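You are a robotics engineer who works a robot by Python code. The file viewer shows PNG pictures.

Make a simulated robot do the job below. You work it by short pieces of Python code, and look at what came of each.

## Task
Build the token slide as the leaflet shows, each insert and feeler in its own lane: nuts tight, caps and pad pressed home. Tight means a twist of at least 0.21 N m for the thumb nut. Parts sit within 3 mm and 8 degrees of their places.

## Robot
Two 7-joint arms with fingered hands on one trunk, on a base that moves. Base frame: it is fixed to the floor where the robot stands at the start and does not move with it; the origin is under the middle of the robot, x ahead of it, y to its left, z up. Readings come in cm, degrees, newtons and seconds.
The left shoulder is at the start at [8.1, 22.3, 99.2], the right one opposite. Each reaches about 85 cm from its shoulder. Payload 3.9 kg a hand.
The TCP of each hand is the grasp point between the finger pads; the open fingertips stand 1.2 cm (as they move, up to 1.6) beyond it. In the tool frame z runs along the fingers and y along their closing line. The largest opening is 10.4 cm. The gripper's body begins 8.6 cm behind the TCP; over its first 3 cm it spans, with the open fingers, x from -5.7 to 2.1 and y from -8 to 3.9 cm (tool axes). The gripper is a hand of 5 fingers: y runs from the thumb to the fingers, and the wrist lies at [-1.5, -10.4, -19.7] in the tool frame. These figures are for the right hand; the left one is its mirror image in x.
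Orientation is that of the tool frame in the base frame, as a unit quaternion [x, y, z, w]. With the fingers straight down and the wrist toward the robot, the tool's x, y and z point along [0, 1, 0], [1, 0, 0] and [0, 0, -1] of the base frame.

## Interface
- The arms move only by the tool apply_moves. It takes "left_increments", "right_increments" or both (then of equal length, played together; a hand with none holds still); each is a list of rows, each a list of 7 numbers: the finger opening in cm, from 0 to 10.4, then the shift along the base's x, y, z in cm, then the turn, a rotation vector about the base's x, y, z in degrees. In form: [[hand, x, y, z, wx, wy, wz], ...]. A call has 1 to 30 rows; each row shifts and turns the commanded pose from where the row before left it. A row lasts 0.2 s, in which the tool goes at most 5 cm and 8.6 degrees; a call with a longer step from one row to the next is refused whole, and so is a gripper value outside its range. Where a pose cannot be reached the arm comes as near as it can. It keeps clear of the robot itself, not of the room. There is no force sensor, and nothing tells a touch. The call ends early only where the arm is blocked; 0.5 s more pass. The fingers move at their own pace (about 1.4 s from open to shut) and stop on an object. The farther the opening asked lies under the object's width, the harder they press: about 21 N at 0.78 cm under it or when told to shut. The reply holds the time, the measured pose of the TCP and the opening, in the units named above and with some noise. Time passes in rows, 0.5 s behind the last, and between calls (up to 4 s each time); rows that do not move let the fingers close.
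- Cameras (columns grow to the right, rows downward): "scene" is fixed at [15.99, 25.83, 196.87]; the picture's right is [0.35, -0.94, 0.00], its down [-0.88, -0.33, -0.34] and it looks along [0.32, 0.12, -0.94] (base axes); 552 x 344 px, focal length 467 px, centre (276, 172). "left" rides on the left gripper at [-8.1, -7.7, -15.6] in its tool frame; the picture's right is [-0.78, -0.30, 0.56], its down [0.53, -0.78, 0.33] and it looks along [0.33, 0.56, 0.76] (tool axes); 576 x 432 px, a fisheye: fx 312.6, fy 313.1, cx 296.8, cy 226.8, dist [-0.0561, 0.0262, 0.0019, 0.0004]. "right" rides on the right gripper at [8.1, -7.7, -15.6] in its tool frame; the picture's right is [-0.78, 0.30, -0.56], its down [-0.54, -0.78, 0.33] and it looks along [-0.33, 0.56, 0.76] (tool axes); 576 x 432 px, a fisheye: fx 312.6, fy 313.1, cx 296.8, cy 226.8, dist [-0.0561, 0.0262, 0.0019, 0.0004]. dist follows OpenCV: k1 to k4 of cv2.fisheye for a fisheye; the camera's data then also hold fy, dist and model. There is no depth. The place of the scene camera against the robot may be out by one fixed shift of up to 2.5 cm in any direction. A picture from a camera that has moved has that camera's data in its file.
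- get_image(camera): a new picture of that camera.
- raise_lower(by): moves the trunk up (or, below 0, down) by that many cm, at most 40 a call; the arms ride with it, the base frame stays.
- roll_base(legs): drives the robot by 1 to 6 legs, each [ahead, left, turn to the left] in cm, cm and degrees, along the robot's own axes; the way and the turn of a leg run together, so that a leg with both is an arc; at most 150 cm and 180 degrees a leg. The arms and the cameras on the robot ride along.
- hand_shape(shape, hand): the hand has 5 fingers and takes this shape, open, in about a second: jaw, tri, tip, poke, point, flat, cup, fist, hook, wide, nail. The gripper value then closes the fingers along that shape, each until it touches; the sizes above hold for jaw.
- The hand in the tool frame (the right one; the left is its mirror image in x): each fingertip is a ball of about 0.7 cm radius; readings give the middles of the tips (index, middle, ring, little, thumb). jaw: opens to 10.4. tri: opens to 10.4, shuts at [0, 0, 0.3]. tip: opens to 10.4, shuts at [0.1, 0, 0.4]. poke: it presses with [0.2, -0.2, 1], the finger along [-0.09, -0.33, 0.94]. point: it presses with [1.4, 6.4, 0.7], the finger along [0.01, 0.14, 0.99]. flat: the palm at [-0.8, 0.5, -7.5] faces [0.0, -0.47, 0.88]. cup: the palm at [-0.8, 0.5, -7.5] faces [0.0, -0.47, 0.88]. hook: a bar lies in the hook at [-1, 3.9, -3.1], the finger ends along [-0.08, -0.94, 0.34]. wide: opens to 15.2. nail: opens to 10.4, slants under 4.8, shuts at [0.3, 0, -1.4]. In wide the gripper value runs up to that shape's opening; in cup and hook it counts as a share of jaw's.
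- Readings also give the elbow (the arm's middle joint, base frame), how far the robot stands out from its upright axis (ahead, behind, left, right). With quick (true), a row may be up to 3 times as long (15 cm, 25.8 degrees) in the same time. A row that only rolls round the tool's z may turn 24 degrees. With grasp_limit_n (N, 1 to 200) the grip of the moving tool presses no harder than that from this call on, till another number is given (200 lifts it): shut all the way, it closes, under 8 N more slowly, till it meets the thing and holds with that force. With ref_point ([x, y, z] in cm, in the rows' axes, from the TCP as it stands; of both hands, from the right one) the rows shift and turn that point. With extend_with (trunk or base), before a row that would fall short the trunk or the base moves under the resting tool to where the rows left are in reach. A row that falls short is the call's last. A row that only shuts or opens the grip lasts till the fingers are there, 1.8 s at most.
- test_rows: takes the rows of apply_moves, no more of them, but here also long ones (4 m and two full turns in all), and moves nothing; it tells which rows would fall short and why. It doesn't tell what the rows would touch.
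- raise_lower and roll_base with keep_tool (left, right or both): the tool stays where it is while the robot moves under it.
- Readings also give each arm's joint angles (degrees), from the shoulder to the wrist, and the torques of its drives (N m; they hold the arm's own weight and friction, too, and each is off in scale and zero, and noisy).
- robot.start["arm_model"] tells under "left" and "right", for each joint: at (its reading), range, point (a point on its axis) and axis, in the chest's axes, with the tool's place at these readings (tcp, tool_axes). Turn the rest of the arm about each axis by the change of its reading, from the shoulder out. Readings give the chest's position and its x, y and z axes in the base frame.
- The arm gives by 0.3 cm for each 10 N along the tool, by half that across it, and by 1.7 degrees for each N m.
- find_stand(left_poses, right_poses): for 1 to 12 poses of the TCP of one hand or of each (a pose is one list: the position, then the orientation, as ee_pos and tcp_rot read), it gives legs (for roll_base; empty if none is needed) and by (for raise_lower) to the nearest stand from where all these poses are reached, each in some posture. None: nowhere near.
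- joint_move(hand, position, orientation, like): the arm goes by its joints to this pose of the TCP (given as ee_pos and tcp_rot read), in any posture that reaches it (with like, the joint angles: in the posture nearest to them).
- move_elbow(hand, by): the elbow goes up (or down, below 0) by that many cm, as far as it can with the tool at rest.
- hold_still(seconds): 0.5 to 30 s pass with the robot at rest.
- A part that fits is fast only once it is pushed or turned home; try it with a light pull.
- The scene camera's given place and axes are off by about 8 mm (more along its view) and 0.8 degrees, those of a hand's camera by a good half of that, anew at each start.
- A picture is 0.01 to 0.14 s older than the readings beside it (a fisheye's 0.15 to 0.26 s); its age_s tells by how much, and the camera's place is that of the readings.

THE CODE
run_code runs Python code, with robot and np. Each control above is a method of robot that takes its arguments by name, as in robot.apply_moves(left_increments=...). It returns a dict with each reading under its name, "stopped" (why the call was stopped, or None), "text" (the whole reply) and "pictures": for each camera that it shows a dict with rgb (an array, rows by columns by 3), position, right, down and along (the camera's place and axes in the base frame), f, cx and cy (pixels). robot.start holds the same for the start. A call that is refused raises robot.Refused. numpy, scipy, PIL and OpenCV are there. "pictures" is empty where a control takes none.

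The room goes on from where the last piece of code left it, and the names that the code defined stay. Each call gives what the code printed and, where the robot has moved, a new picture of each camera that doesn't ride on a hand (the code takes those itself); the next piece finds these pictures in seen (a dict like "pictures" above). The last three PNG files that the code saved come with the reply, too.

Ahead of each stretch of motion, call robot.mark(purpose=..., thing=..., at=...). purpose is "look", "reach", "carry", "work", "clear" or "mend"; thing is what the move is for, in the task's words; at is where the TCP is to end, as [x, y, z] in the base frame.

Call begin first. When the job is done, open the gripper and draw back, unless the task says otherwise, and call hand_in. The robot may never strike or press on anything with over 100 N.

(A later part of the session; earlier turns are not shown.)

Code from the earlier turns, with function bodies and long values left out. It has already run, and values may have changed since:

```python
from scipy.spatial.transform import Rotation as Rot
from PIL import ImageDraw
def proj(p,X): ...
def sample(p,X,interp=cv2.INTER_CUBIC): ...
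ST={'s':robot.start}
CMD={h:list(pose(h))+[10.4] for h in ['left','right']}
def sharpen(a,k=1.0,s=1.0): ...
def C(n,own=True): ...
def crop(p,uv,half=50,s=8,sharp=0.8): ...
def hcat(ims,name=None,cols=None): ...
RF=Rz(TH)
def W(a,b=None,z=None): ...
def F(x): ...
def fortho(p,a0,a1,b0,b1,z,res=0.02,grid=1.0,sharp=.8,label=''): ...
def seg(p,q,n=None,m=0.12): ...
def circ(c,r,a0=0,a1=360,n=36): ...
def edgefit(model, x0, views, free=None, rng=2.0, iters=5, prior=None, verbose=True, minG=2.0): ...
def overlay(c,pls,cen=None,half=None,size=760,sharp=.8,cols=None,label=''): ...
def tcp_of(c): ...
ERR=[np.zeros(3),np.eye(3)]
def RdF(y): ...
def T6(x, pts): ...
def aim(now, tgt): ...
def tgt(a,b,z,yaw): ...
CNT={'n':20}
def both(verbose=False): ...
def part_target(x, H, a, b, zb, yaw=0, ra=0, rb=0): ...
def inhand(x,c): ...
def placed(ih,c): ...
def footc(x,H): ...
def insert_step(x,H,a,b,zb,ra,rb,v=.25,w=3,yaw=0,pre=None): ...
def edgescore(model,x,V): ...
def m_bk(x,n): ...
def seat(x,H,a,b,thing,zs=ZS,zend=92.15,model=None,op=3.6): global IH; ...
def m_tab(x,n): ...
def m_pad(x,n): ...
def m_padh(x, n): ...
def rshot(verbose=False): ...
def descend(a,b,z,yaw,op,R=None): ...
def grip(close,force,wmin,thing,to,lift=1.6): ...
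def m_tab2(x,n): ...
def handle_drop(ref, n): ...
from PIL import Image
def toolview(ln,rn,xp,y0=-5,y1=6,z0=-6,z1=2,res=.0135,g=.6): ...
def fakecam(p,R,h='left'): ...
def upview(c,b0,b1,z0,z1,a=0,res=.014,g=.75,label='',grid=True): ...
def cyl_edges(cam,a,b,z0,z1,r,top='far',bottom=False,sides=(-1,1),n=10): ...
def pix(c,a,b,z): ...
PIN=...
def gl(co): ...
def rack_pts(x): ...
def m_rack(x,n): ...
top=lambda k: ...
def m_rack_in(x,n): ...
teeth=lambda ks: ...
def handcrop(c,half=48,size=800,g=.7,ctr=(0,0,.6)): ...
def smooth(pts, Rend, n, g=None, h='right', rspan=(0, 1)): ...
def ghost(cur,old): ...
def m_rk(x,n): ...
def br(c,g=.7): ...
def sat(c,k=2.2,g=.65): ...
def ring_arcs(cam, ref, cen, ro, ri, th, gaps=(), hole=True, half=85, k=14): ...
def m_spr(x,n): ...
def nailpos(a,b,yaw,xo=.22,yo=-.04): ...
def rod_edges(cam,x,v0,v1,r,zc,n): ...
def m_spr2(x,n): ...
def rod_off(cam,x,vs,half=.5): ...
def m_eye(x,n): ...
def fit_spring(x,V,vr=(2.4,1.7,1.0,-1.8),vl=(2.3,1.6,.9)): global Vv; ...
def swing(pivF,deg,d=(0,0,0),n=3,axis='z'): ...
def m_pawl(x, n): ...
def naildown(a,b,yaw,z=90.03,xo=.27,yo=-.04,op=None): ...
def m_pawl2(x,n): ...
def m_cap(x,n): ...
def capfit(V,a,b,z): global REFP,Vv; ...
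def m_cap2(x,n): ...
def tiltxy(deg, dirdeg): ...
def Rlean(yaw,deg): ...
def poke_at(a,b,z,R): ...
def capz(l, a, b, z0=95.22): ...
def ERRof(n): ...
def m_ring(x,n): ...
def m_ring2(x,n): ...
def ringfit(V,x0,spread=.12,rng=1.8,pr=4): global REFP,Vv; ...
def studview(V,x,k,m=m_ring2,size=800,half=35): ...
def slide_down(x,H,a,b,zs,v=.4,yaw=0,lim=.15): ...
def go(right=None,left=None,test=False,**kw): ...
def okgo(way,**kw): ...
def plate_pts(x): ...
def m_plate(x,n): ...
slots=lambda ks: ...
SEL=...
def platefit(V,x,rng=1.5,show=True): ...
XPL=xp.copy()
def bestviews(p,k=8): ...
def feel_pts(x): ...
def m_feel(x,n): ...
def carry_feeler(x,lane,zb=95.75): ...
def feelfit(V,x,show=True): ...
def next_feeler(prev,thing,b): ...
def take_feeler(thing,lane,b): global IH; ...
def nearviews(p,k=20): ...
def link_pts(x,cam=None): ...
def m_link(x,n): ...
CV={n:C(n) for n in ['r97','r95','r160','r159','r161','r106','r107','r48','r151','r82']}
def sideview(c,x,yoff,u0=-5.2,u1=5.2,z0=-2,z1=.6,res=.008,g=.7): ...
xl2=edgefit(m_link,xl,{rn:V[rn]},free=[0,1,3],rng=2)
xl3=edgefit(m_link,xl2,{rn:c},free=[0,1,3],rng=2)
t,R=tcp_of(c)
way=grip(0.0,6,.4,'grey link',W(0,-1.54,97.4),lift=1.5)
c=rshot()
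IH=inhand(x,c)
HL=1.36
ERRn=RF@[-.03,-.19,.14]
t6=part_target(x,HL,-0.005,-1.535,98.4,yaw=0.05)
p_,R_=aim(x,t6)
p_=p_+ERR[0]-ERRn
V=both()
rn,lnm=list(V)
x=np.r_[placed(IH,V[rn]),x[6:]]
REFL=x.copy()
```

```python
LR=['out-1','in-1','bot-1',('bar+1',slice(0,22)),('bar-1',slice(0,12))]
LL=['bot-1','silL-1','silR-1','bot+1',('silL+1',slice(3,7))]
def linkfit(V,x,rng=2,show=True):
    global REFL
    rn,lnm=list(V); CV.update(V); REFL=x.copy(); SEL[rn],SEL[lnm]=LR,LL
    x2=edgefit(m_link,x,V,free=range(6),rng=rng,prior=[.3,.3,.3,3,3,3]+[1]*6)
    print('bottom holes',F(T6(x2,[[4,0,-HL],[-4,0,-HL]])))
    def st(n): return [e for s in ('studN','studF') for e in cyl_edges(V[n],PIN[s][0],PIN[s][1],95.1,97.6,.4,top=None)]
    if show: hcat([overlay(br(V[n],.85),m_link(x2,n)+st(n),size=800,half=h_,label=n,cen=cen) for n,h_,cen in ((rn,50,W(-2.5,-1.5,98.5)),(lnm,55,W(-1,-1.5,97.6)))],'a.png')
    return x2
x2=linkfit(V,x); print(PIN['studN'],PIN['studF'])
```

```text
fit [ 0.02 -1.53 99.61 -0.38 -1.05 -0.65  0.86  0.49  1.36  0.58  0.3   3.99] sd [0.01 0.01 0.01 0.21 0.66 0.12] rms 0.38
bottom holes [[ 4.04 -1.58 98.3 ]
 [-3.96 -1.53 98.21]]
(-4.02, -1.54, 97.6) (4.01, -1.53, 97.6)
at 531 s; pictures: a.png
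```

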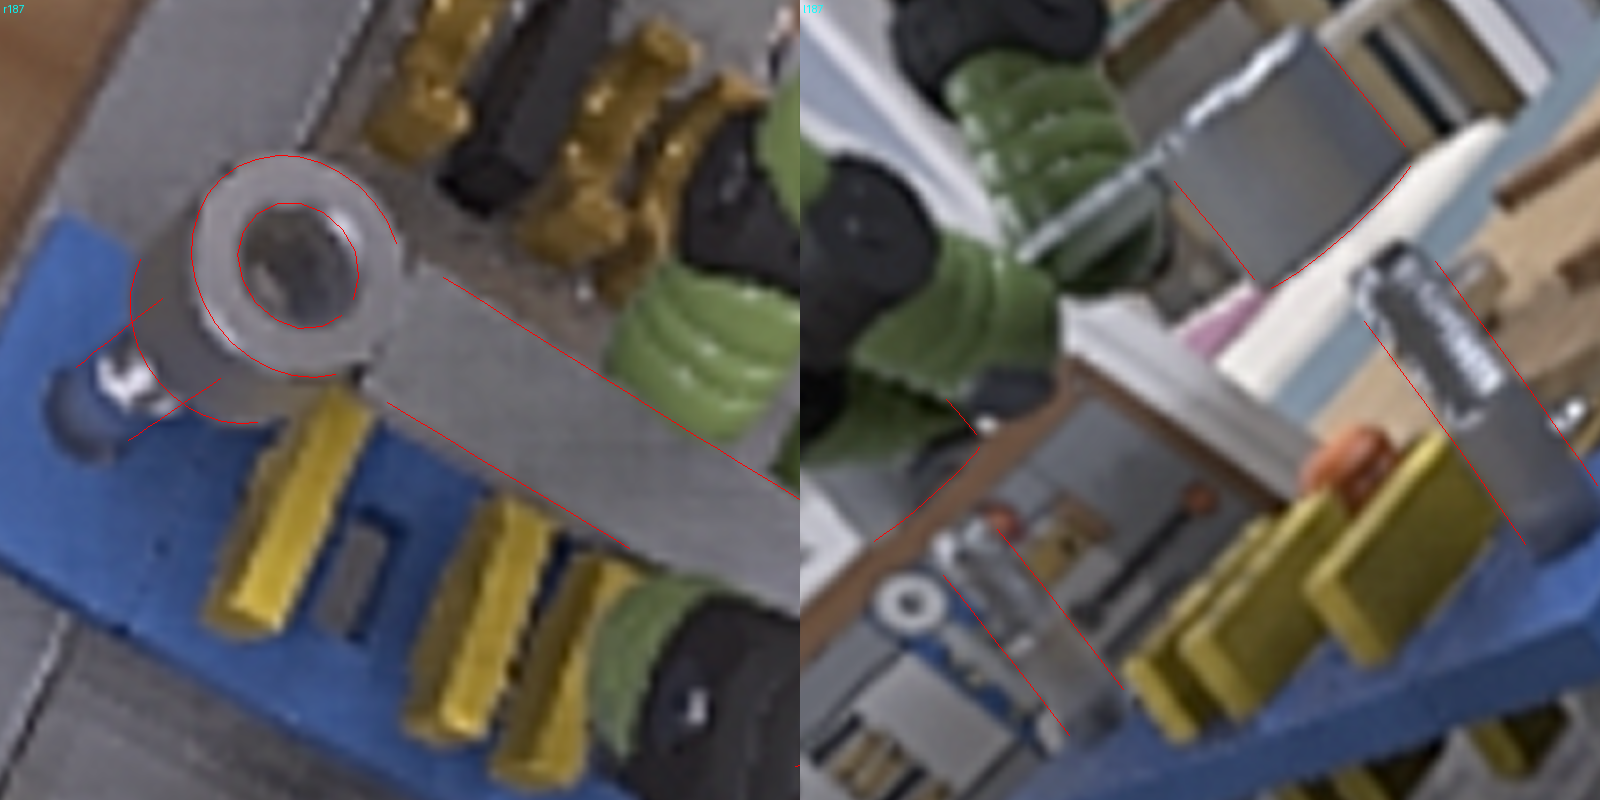

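```python
x=x2.copy(); IH=inhand(x,V[rn])
V,x=insert_step(x,HL,-0.005,-1.535,97.25,0,0,v=.2,yaw=0.05,pre=.7); rn,lnm=list(V)
x2=linkfit(V,x); print(ST['s']['right_fingertips'])
```

```text
pic 188 lm 141 93 tcp(F) [-0.04 -1.69 98.84] seen-cmd [-0.17 -0.19  0.05] w 0.91
foot [-0.12 -1.53 97.22] angles [ 0.13 -0.25  0.05]
fit [-0.1  -1.57 98.56  0.96  0.15 -1.92  0.86  0.49  1.36  0.58  0.3   3.99] sd [0.01 0.01 0.01 0.23 0.71 0.14] rms 0.39
bottom holes [[ 3.95 -1.5  97.34]
 [-4.05 -1.63 97.07]]
[[0.85, 1.2, 0.43], [-0.92, 1.23, 0.33], [-2.56, -0.37, -6.48], [-3.75, -0.54, -7.12], [-0.03, -1.05, 0.3]]
at 533 s; pictures: scene, a.png
```

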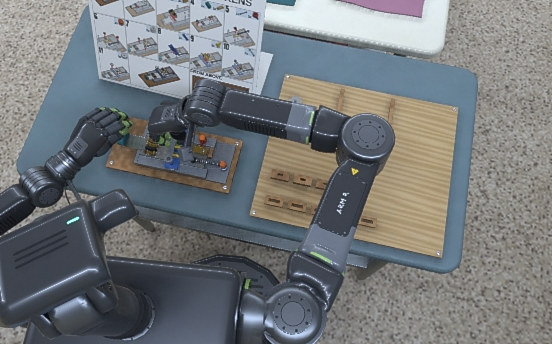

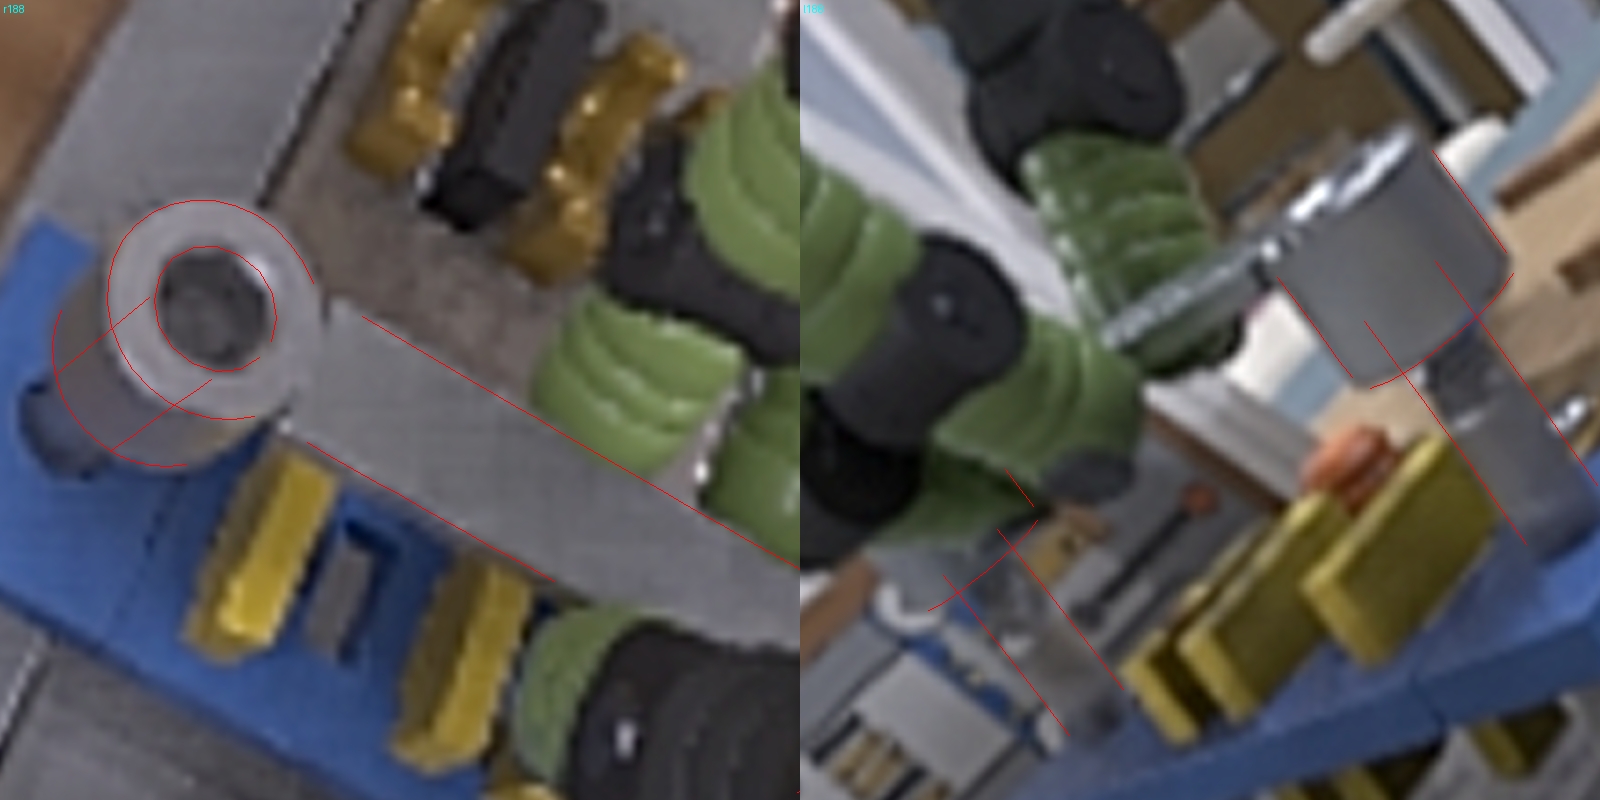

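```python
def radview(c,a,b,z0,z1,half=2.2,res=.008,g=.7,label=''):
    cp=F(c['position']); d=np.array([a-cp[0],b-cp[1]]); d/=np.linalg.norm(d); nn=np.array([d[1],-d[0]])
    u=np.arange(-half,half,res); z=np.arange(z1,z0,-res); Z,U=np.meshgrid(z,u,indexing='ij')
    q=dict(c); q['rgb']=sharpen(c['rgb'],.8)
    im=sample(q,W(np.stack([a+U*nn[0],b+U*nn[1],Z],-1))); im=Image.fromarray((255*(im/255.)**g).astype(np.uint8)); dr=ImageDraw.Draw(im)
    for zz in np.arange(np.ceil(z0*2)/2,z1,.5):
        dr.text((1,(z1-zz)/res-5),'%g'%zz,fill=(255,255,0))
        for uu in (-1.5,-1,0,1,1.5): dr.line([((uu+half)/res-3,(z1-zz)/res),((uu+half)/res+3,(z1-zz)/res)],fill=(255,0,0))
    dr.text((im.width-60,3),label,fill=(0,255,255)); return im
hcat([radview(C(n),*PIN[s][:2],95,100,label=n+s[-1]) for s in ('studF','studN') for n in ('l184','l187','l188')],'a.png',3)
```

```text
at 533 s; pictures: a.png
```

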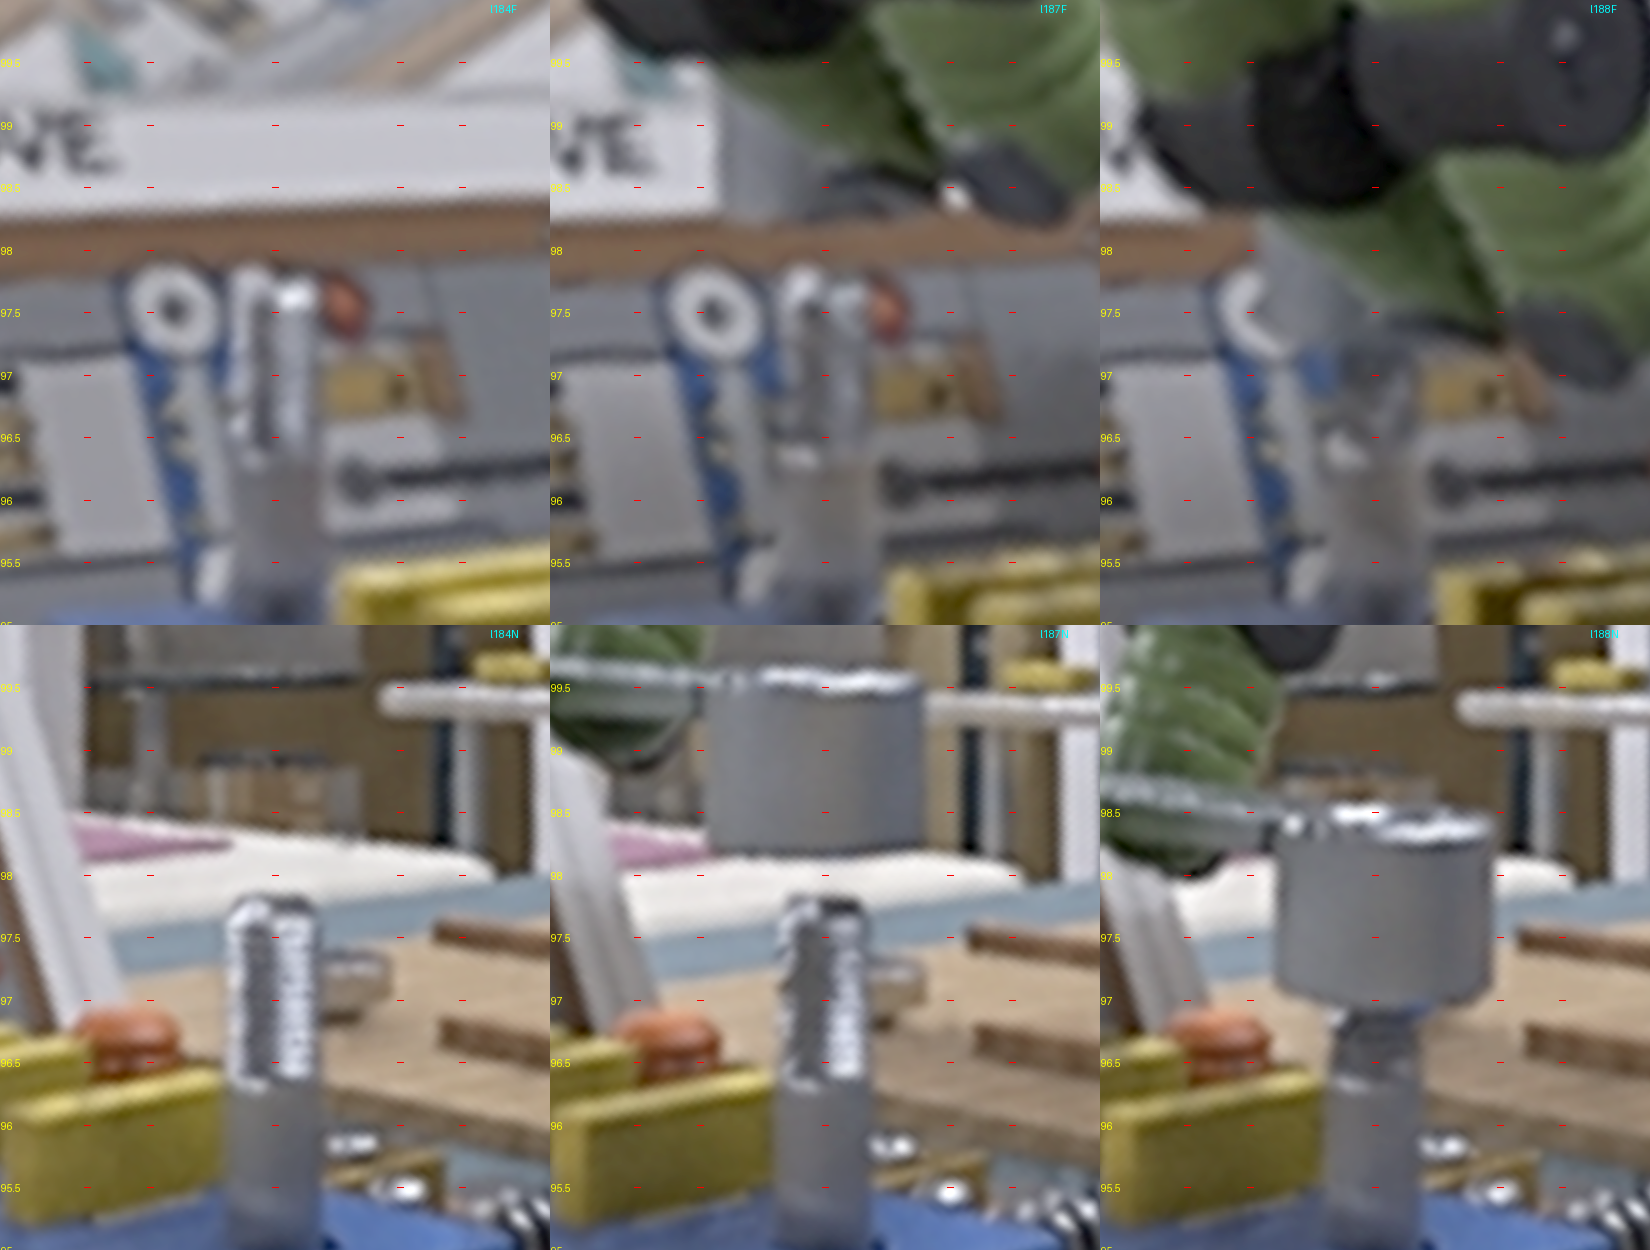

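```python
x=x2.copy(); x[3]=.5; x[5]=-1.3; IH=inhand(x,V[rn])
V,x=insert_step(x,HL,-0.02,-1.535,95.85,0,0,v=.3,yaw=0.05); rn,lnm=list(V)
hcat([radview(V[lnm],*PIN[s][:2],94.5,99.5,label=s) for s in ('studF','studN')]+[handcrop(V[rn],half=80,size=625)],'b.png',3); print(ST['s']['right_fingertips'])
```

```text
pic 189 lm 137 102 tcp(F) [ 0.06 -1.66 97.56] seen-cmd [-0.15 -0.2   0.12] w 0.91
foot [ 0.   -1.53 95.92] angles [-0.09  0.32 -0.09]
[[0.85, 1.2, 0.43], [-0.92, 1.23, 0.33], [-2.56, -0.37, -6.48], [-3.75, -0.54, -7.12], [-0.03, -1.05, 0.3]]
at 535 s; pictures: scene, b.png
```

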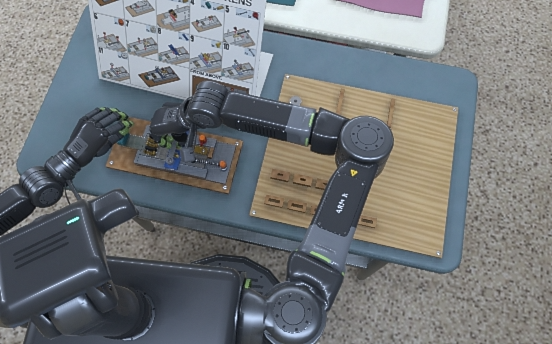

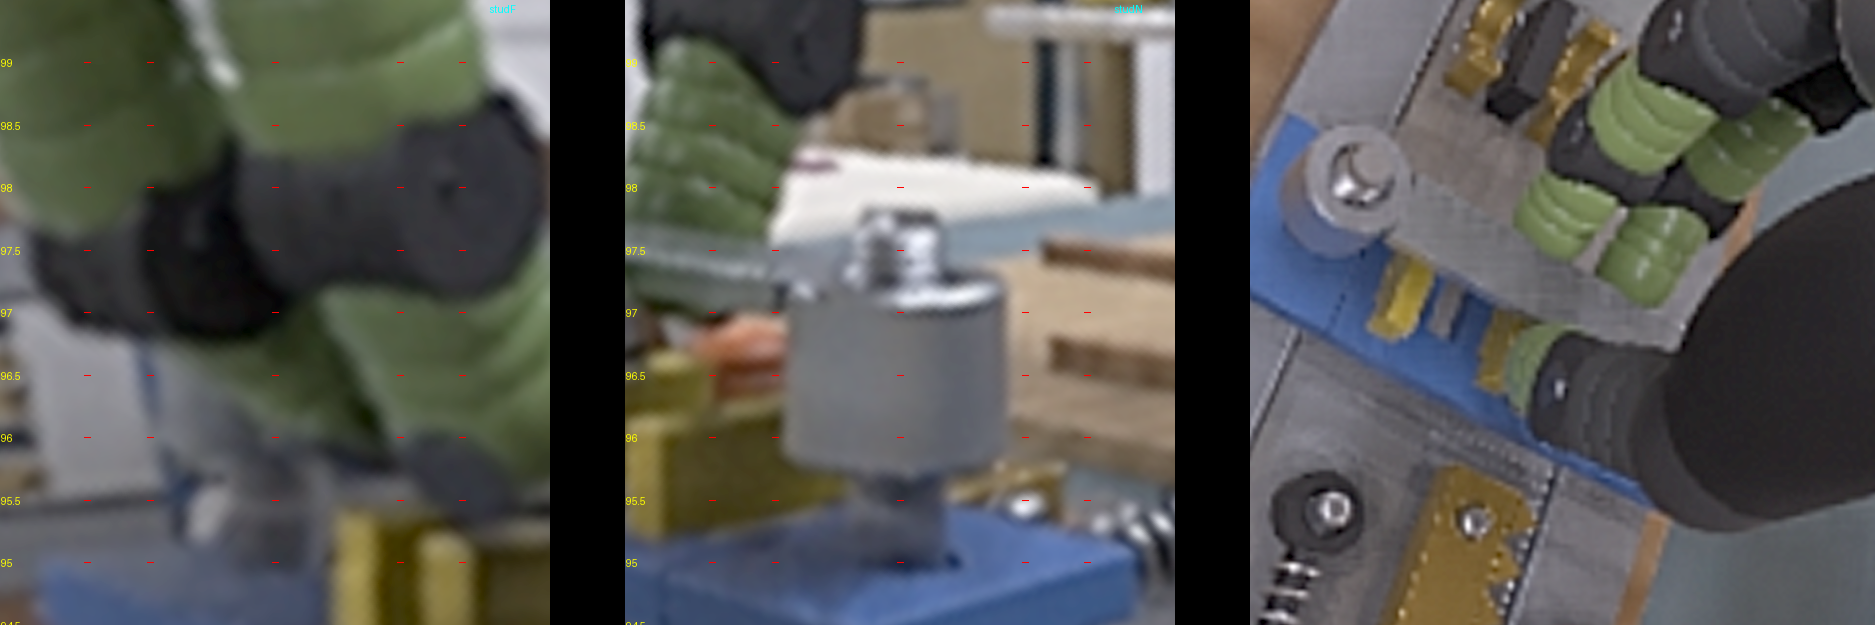

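```python
robot.mark(purpose='clear',thing='grey link',at=list(W(0,-1.6,100.5)))
go(right=[(None,None,1.8),(None,None,2.6)],show=False)
V=both(); rn,lnm=list(V)
hcat([radview(V[lnm],*PIN[s][:2],94.5,99.5,label=s) for s in ('studF','studN')]+[handcrop(V[rn],half=80,size=625)],'b.png',3)
for p in [(19.94,-26.05),(11.98,-47.7)]:
    print(p)
    for l in nearviews(W(p[0],p[1],91.8),24): print(l)
```

```text
pic 190 lm 136 98 tcp(F) [ 0.06 -1.67 97.49] seen-cmd [-0.15 -0.21  0.05] w 2.54
(19.94, -26.05)
(20.9, 'r7', [13.0, -36.0, 109.0], [46.0, 145.0])
(22.7, 'r107', [3.0, -32.0, 106.0], [83.0, 49.0])
(23.6, 'r108', [3.0, -32.0, 107.0], [82.0, 62.0])
(24.2, 'r106', [3.0, -32.0, 108.0], [81.0, 70.0])
(24.4, 'r6', [14.0, -36.0, 113.0], [53.0, 187.0])
(25.7, 'r8', [13.0, -36.0, 114.0], [54.0, 187.0])
(26.8, 'r143', [6.0, -42.0, 108.0], [332.0, 159.0])
(27.8, 'r144', [6.0, -42.0, 110.0], [320.0, 165.0])
(28.5, 'r66', [11.0, -47.0, 108.0], [22.0, 37.0])
(28.8, 'r142', [6.0, -42.0, 111.0], [313.0, 173.0])
(30.6, 'r65', [11.0, -47.0, 112.0], [18.0, 72.0])
(30.6, 'r81', [3.0, -45.0, 108.0], [417.0, 264.0])
(31.1, 'r115', [-5.0, -35.0, 108.0], [414.0, 248.0])
(31.3, 'r82', [3.0, -45.0, 110.0], [403.0, 268.0])
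(31.3, 'r83', [3.0, -45.0, 110.0], [403.0, 268.0])
(31.9, 'r116', [-5.0, -35.0, 109.0], [404.0, 251.0])
(32.6, 'r79', [3.0, -46.0, 111.0], [390.0, 274.0])
(32.6, 'r80', [3.0, -46.0, 111.0], [390.0, 274.0])
(32.7, 'r114', [-5.0, -35.0, 111.0], [395.0, 257.0])
(33.9, 'r168', [-8.0, -35.0, 109.0], [436.0, 363.0])
(34.9, 'r169', [-8.0, -35.0, 111.0], [422.0, 364.0])
(35.7, 'r174', [-8.0, -40.0, 109.0], [443.0, 315.0])
(36.0, 'r87', [-12.0, -19.0, 107.0], [461.0, 301.0])
(36.0, 'r88', [-12.0, -19.0, 107.0], [462.0, 301.0])
(11.98, -47.7)
(16.6, 'r66', [11.0, -47.0, 108.0], [128.0, 329.0])
(17.4, 'r97', [5.0, -55.0, 106.0], [121.0, 139.0])
(17.5, 'r63', [15.0, -52.0, 109.0], [21.0, 344.0])
(17.5, 'r96', [5.0, -55.0, 106.0], [121.0, 139.0])
(18.7, 'r98', [5.0, -55.0, 108.0], [120.0, 152.0])
(19.4, 'r95', [5.0, -55.0, 108.0], [120.0, 166.0])
(20.2, 'r65', [11.0, -47.0, 112.0], [123.0, 332.0])
(21.0, 'r125', [12.0, -61.0, 108.0], [34.0, 122.0])
(21.7, 'r62', [15.0, -51.0, 113.0], [43.0, 342.0])
(22.2, 'r126', [12.0, -61.0, 109.0], [38.0, 134.0])
(22.7, 'r124', [12.0, -61.0, 110.0], [46.0, 146.0])
(22.8, 'r107', [3.0, -32.0, 106.0], [360.0, 221.0])
(23.7, 'r108', [3.0, -32.0, 107.0], [347.0, 226.0])
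(24.2, 'r106', [3.0, -32.0, 108.0], [339.0, 230.0])
(26.7, 'r185', [-6.0, -59.0, 108.0], [390.0, 290.0])
(27.4, 'r160', [-5.0, -64.0, 106.0], [383.0, 177.0])
(27.7, 'r186', [-6.0, -59.0, 110.0], [378.0, 293.0])
(28.3, 'r161', [-5.0, -64.0, 107.0], [371.0, 183.0])
(28.7, 'r184', [-6.0, -59.0, 111.0], [365.0, 297.0])
(28.8, 'r159', [-4.0, -64.0, 108.0], [364.0, 188.0])
(30.6, 'r5', [8.0, -45.0, 122.0], [155.0, 321.0])
(31.7, 'r17', [-14.0, -51.0, 109.0], [422.0, 408.0])
(31.8, 'r16', [-14.0, -51.0, 109.0], [422.0, 407.0])
(32.8, 'r48', [-14.0, -57.0, 109.0], [432.0, 354.0])
at 537 s; pictures: scene, b.png
```

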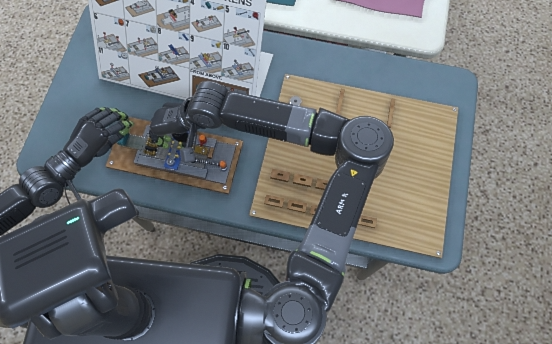

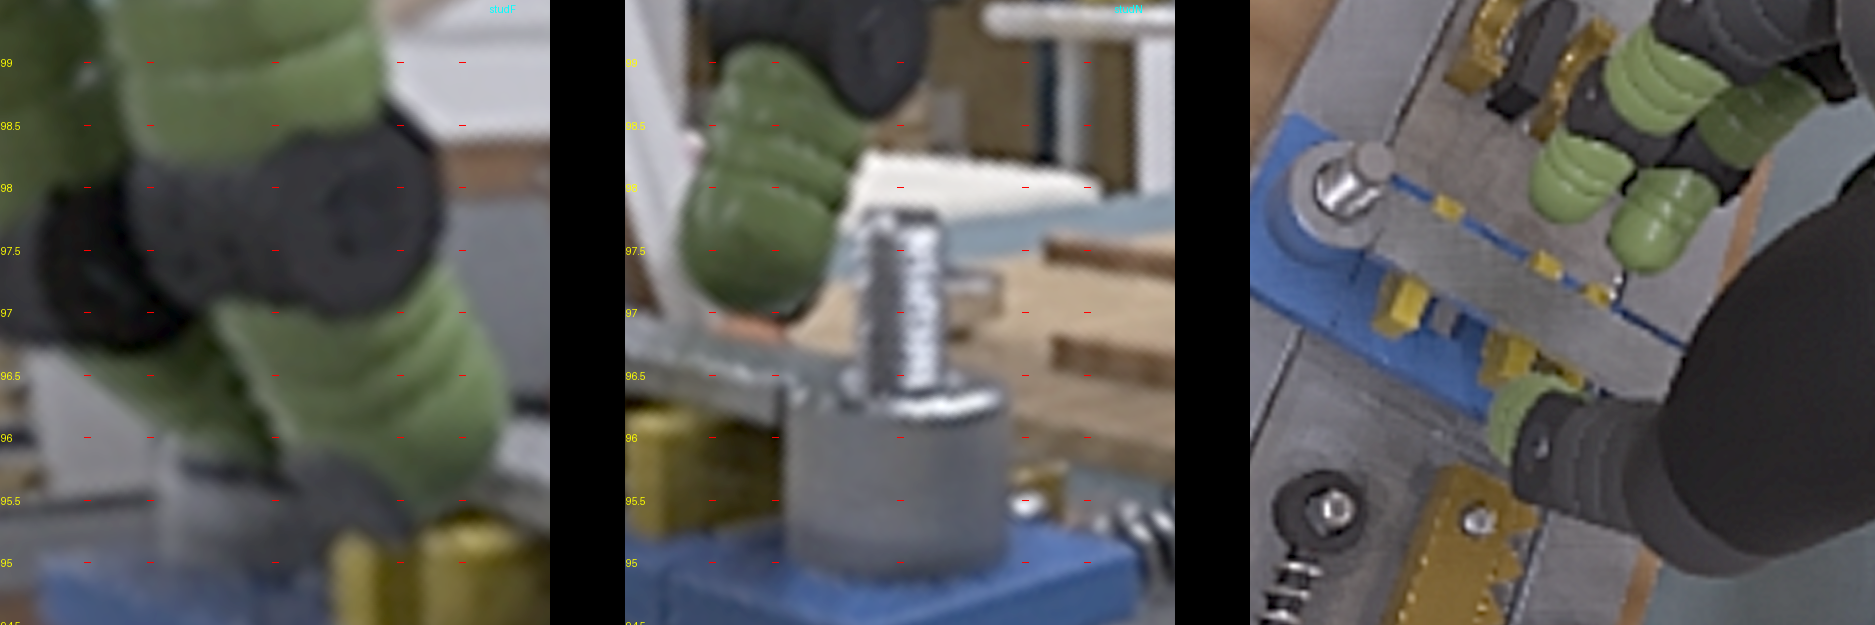

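```python
ims=[]
for p,ns in [((19.94,-26.05),['r7','r107','r6','r143','r66','r81']),((11.98,-47.7),['r66','r97','r63','r125','r107','r185'])]:
    for n in ns:
        c=C(n); X=W(p[0],p[1],91.6); h_=int(800/np.linalg.norm(X-c['position'])); im,_=crop(br(c,.9),proj(c,X),h_,400/2/h_); ImageDraw.Draw(im).text((3,3),n,fill=(0,255,255)); ims.append(im)
hcat(ims,'a.png',4)
hcat([radview(C(n),19.94,-26.05,89.8,93.3,label=n) for n in ['r107','r81','r115']]+[radview(C(n),11.98,-47.7,89.8,93.3,label=n) for n in ['r107','r185','r160']],'b.png',3)
```

```text
at 537 s; pictures: a.png, b.png
```

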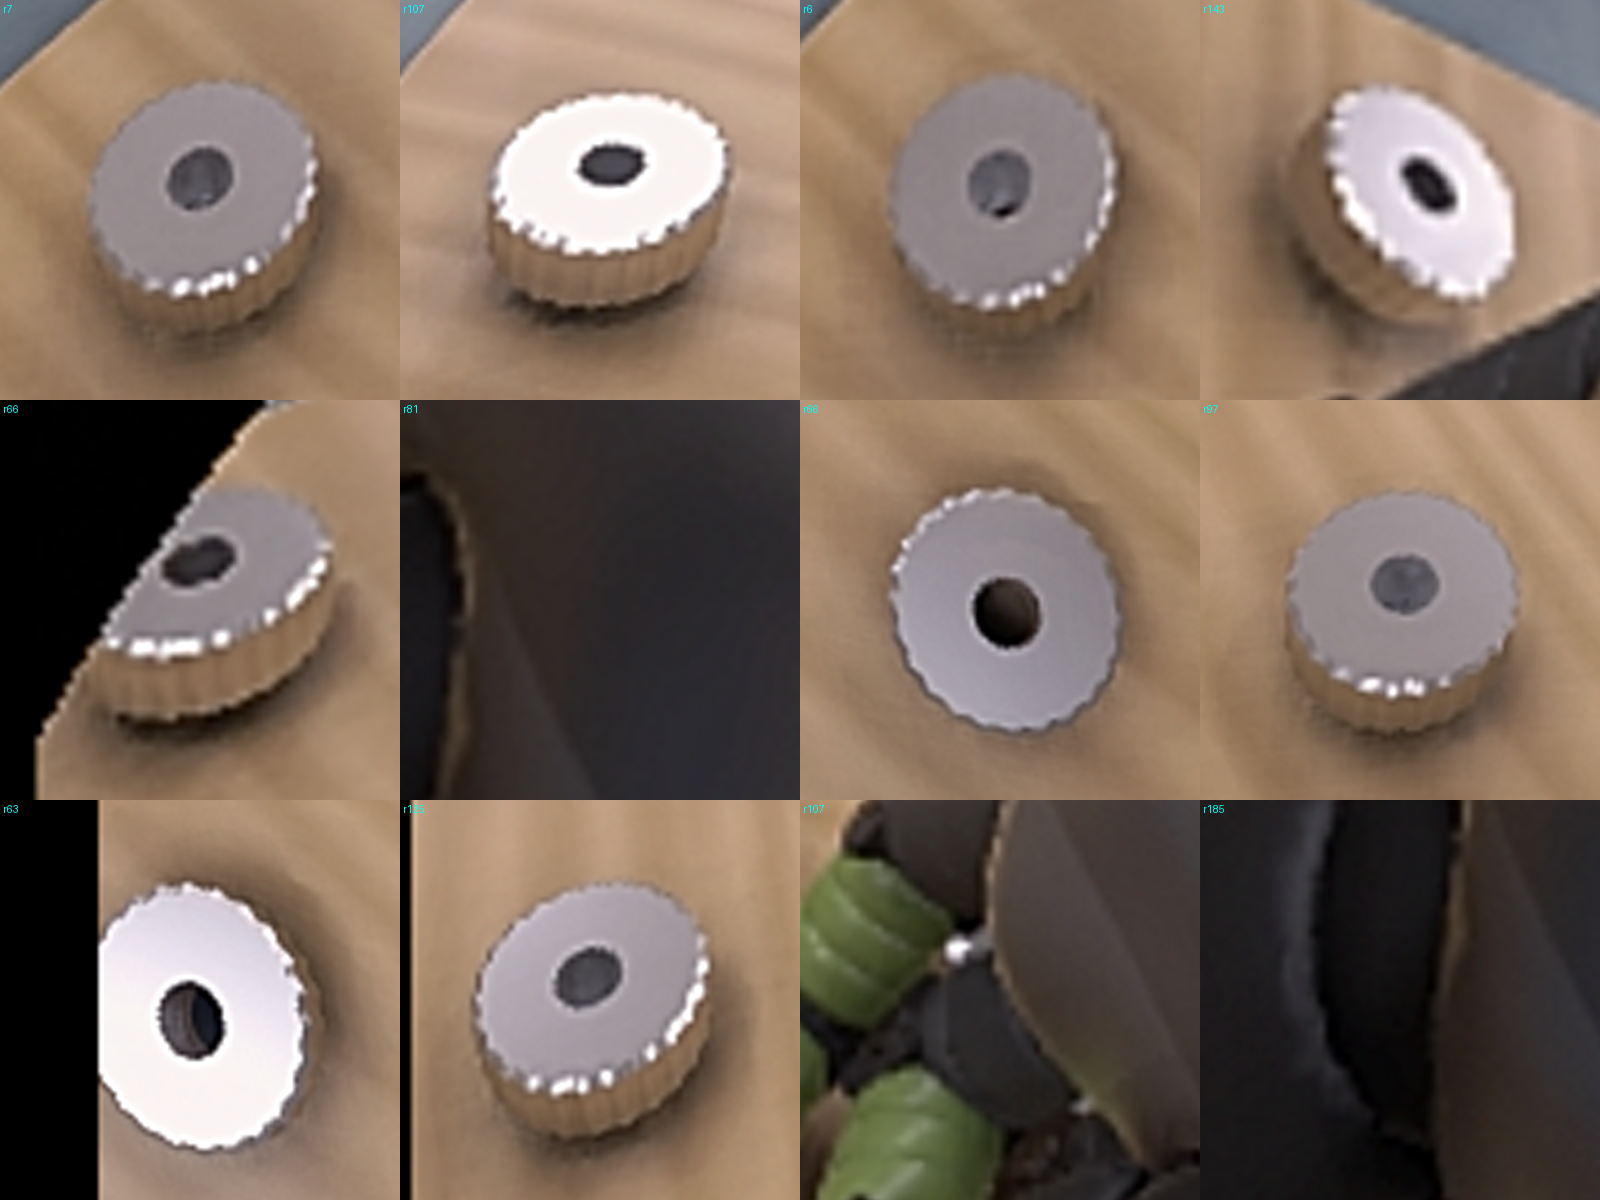

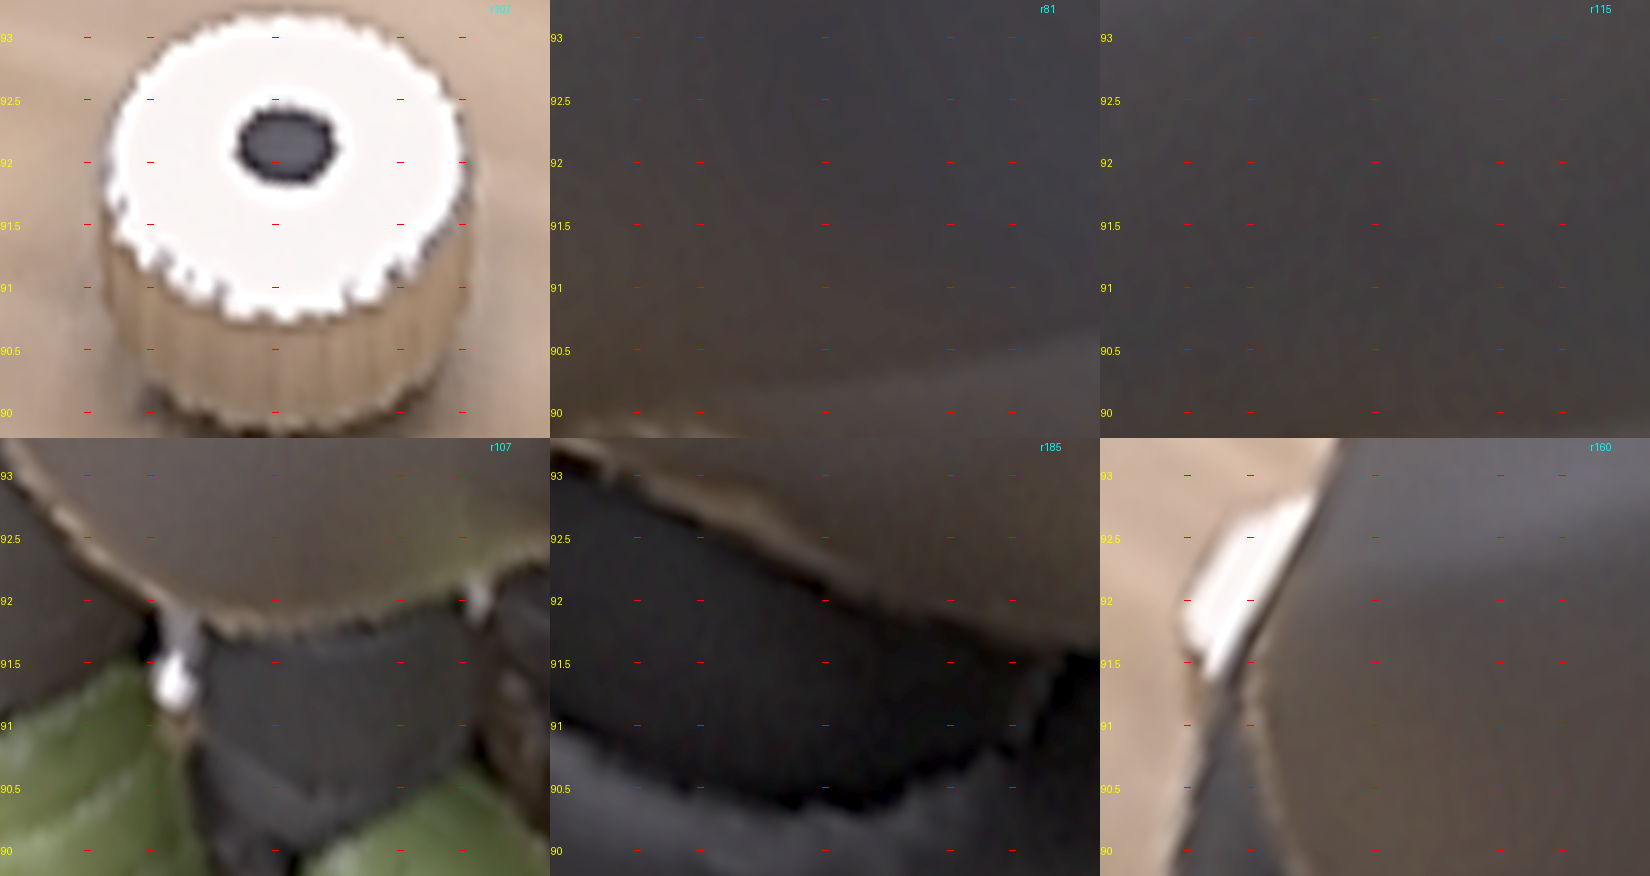

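```python
def nut_pts(x,cam):
    ro,ri,hk,H,rb=x[6:11]; E={}
    cl=F(cam['position'])-REFN[:3]; ph=np.degrees(np.arctan2(cl[1],cl[0]))
    E['in']=circ((0,0,0),ri,0,345,20); E['far']=circ((0,0,-.03),ro,ph+95,ph+265,24); E['near']=circ((0,0,-.08),ro,ph-80,ph+80,24); E['kb']=circ((0,0,-hk),ro,ph-60,ph+60,18); E['bb']=circ((0,0,-H),rb,ph-60,ph+60,12)
    for q,nm in ((-1,'R'),(1,'L')):
        u=np.radians(ph+q*88); d=np.array([np.cos(u),np.sin(u),0]); E['sil'+nm]=seg(ro*d-[0,0,.12],ro*d-[0,0,hk],6,.08); E['bs'+nm]=seg(rb*d-[0,0,hk],rb*d-[0,0,H],3,.06)
    return E
def m_nut(x,n):
    E=nut_pts(x,CV[n]); return [T6(x,E[q] if isinstance(q,str) else E[q[0]][q[1]]) for q in SEL[n]]
NUT=[]; ims=[]
for p,ns in [((19.94,-26.1),['r7','r107','r6','r143','r106']),((11.98,-47.7),['r66','r97','r95','r125','r151'])]:
    V_={n:C(n) for n in ns}; CV.update(V_); x=np.array([p[0],p[1],92.1,0,0,0,1.47,.42,1.0,1.35,.8]); REFN=x.copy()
    for n in ns: SEL[n]=['in','far']+(['kb'] if n in('r107','r106','r125','r97') else [])
    x=edgefit(m_nut,x,V_,free=[0,1,2,6,7,8],rng=2.5); NUT.append(x); ims+=[overlay(V_[n],m_nut(x,n),size=320,label=n) for n in ns]
hcat(ims,'a.png',5)
```

```text
fit [ 19.93 -26.16  92.18   0.     0.     0.     1.4    0.41   0.99   1.35   0.8 ] sd [0.01 0.01 0.01 0.01 0.01 0.02] rms 0.22
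fit [ 11.88 -47.82  92.17   0.     0.     0.     1.41   0.42   1.     1.35   0.8 ] sd [0.01 0.01 0.01 0.01 0.   0.03] rms 0.35
at 537 s; pictures: a.png
```

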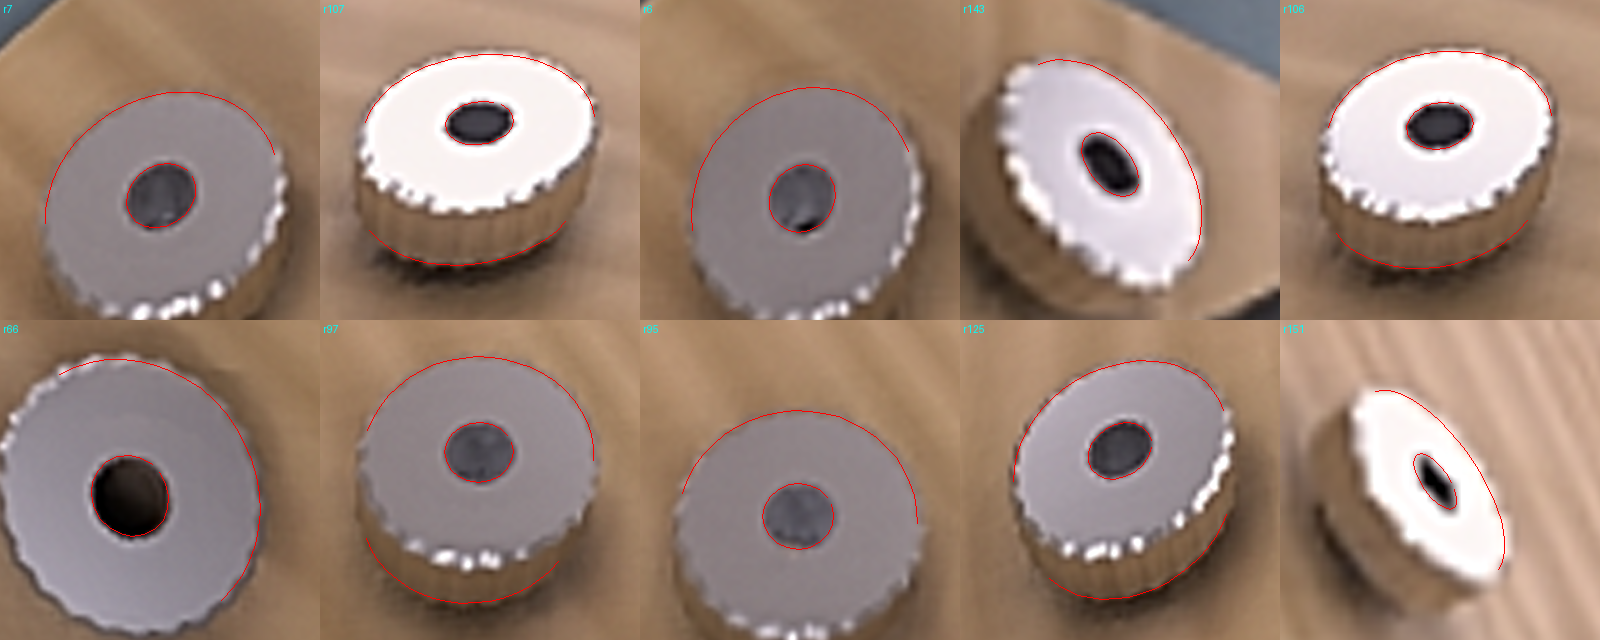

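```python
def rowsto(p,R,p0,R0_,g,n=1):
    rv=Rot.from_matrix(R@R0_.T).as_rotvec(degrees=True); return [[g,*((p-p0)/n),*(rv/n)]]*n
for s in ('studF','studN'):
    p=W(PIN[s][0],PIN[s][1],98.0)
    rows=rowsto(p,RdF(90),CMD['right'][0],CMD['right'][1],3.0)
    rows+=[[3,0,0,0,0,0,10]]*6
    r=robot.test_rows(right_increments=[list(map(float,q)) for q in rows]); print(s,'ccw',r['text'][:700])
    rows=rowsto(p,RdF(90),CMD['right'][0],CMD['right'][1],3.0)+[[3,0,0,0,0,0,35]]+[[3,0,0,0,0,0,-10]]*18
    r=robot.test_rows(right_increments=[list(map(float,q)) for q in rows]); print(s,'cw',r['text'][:900])
print(ST['s']['right_joint angles'],ST['s']['right_joint torques'])
for j in robot.start['arm_model']['right']['joints'] if 'joints' in robot.start['arm_model']['right'] else robot.start['arm_model']['right']: print(j)
```

```text
studF ccw every row is in reach
right fingertips at the last pose, as now bent (base frame): [[48.6, 63.7, 97.7], [49.3, 65.4, 97.7], [52.3, 65.8, 103.6], [52.8, 66.8, 104.3], [52.7, 63.0, 97.8]]
studF cw every row is in reach
right fingertips at the last pose, as now bent (base frame): [[52.8, 62.9, 97.7], [51.5, 61.7, 97.7], [48.5, 62.6, 103.6], [47.6, 61.9, 104.3], [49.3, 65.3, 97.8]]
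studN ccw every row is in reach
right fingertips at the last pose, as now bent (base frame): [[40.6, 62.6, 97.7], [41.3, 64.3, 97.7], [44.4, 64.7, 103.6], [44.9, 65.7, 104.3], [44.8, 61.9, 97.8]]
studN cw every row is in reach
right fingertips at the last pose, as now bent (base frame): [[44.8, 61.8, 97.7], [43.5, 60.6, 97.7], [40.5, 61.5, 103.6], [39.7, 60.8, 104.3], [41.4, 64.2, 97.8]]
[83.1, 21.9, -90.5, 102.4, 86.0, -50.5, -3.0] [15.34, -0.58, 8.41, 1.49, 0.12, 0.77, -0.01]
at
range
point
axis
slides
tcp
tool_axes
at 537 s; pictures: scene
```

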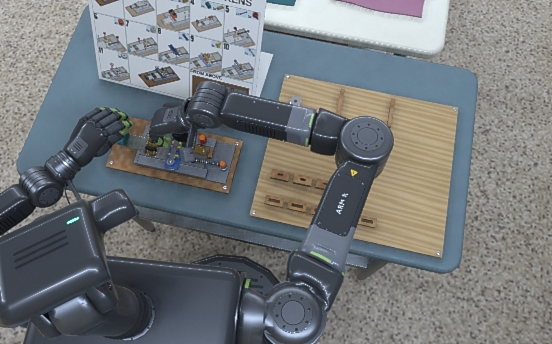

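```python
p0=CMD['right'][0].copy()
go(right=[(p0+[0,0,.7],None,2.8,.7),(p0+[0,0,2.1],None,3.2,1.4)],show=False)
robot.mark(purpose='reach',thing='first thumb nut',at=list(W(19.93,-26.27,92.15)))
ERR[0]=RF@[-.05,-.18,.15]; ERR[1]=np.eye(3); p_,R_=tgt(19.93,-26.27,94.0,90)
okgo(smooth([W(1.2,-6,100.8),W(7,-20,100.3),W(16,-26,97.6),p_+RF@[-.4,0,1.2],p_],R_,13,4.4),show=False)
V=both(); rn,lnm=list(V); CV.update(V); print(ST['s']['right_fingertips'])
REFN=NUT[0].copy(); SEL[rn]=['in','far']
xn=edgefit(m_nut,NUT[0],{rn:V[rn]},free=[0,1],rng=2.5)
hcat([overlay(br(V[rn],.85),m_nut(xn,rn),size=800,half=60),overlay(br(V[lnm],.85),m_plate(XPL,'l166'),half=60,size=800,cen=W(-.5,-1.5,95.8))],'a.png')
```

```text
pic 191 lm 304 172 tcp(F) [ 19.92 -26.4   94.  ] seen-cmd [-0.06 -0.31  0.15] w 4.25
[[0.85, 2.9, 0.38], [-0.84, 2.89, 0.39], [-2.52, -0.65, -5.5], [-3.64, -0.83, -6.24], [-0.08, -2.92, 0.31]]
fit [ 19.9  -26.19  92.18   0.     0.     0.     1.4    0.41   0.99   1.35   0.8 ] sd [0.01 0.01] rms 0.21
at 542 s; pictures: scene, a.png
```

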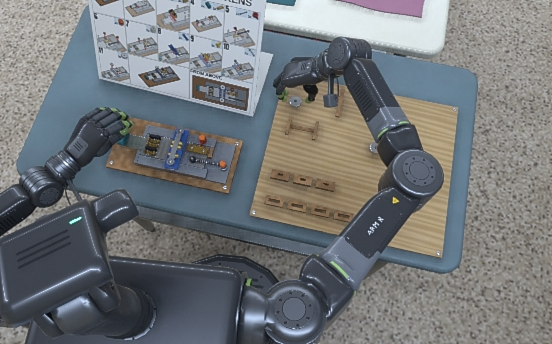

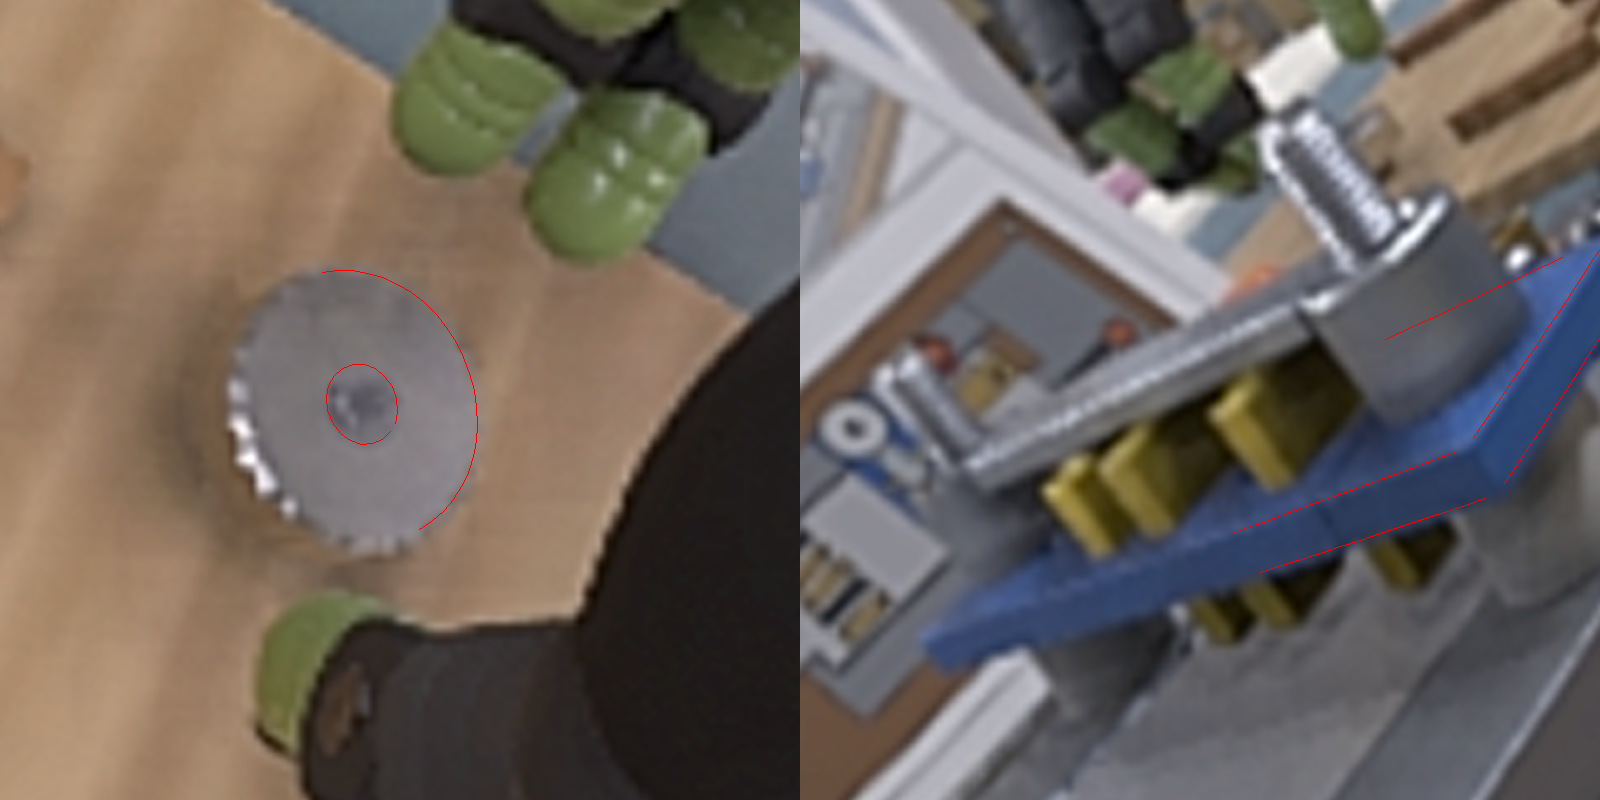

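```python
p_,R_=tgt(19.90,-26.27,92.15,90)
go(right=[(p_+[0,0,.7],R_,4.4,.7),(p_,R_,4.4,.4)],show=False)
c=rshot(); rn='r%d'%(CNT['n']-1); CV[rn]=c; SEL[rn]=['in','far']
xn=edgefit(m_nut,xn,{rn:c},free=[0,1],rng=2.5); t,R=tcp_of(c); print([F(t+R@np.array(f_)) for f_ in ST['s']['right_fingertips']]); print(inhand(xn,c)[0])
overlay(br(c,.85),m_nut(xn,rn),size=800,half=60).save('a.png')
```

```text
r192 lm 271 tcp [ 19.82 -26.23  92.11] seen-cmd [-0.14 -0.27  0.11] w 4.25
fit [ 19.89 -26.17  92.18   0.     0.     0.     1.4    0.41   0.99   1.35   0.8 ] sd [0.01 0.01] rms 0.24
[array([ 18.97, -23.33,  91.74]), array([ 20.66, -23.34,  91.73]), array([ 22.34, -26.89,  97.61]), array([ 23.46, -27.08,  98.35]), array([ 19.9 , -29.15,  91.8 ])]
[-0.07  0.05 -0.07]
at 544 s; pictures: scene, a.png
```

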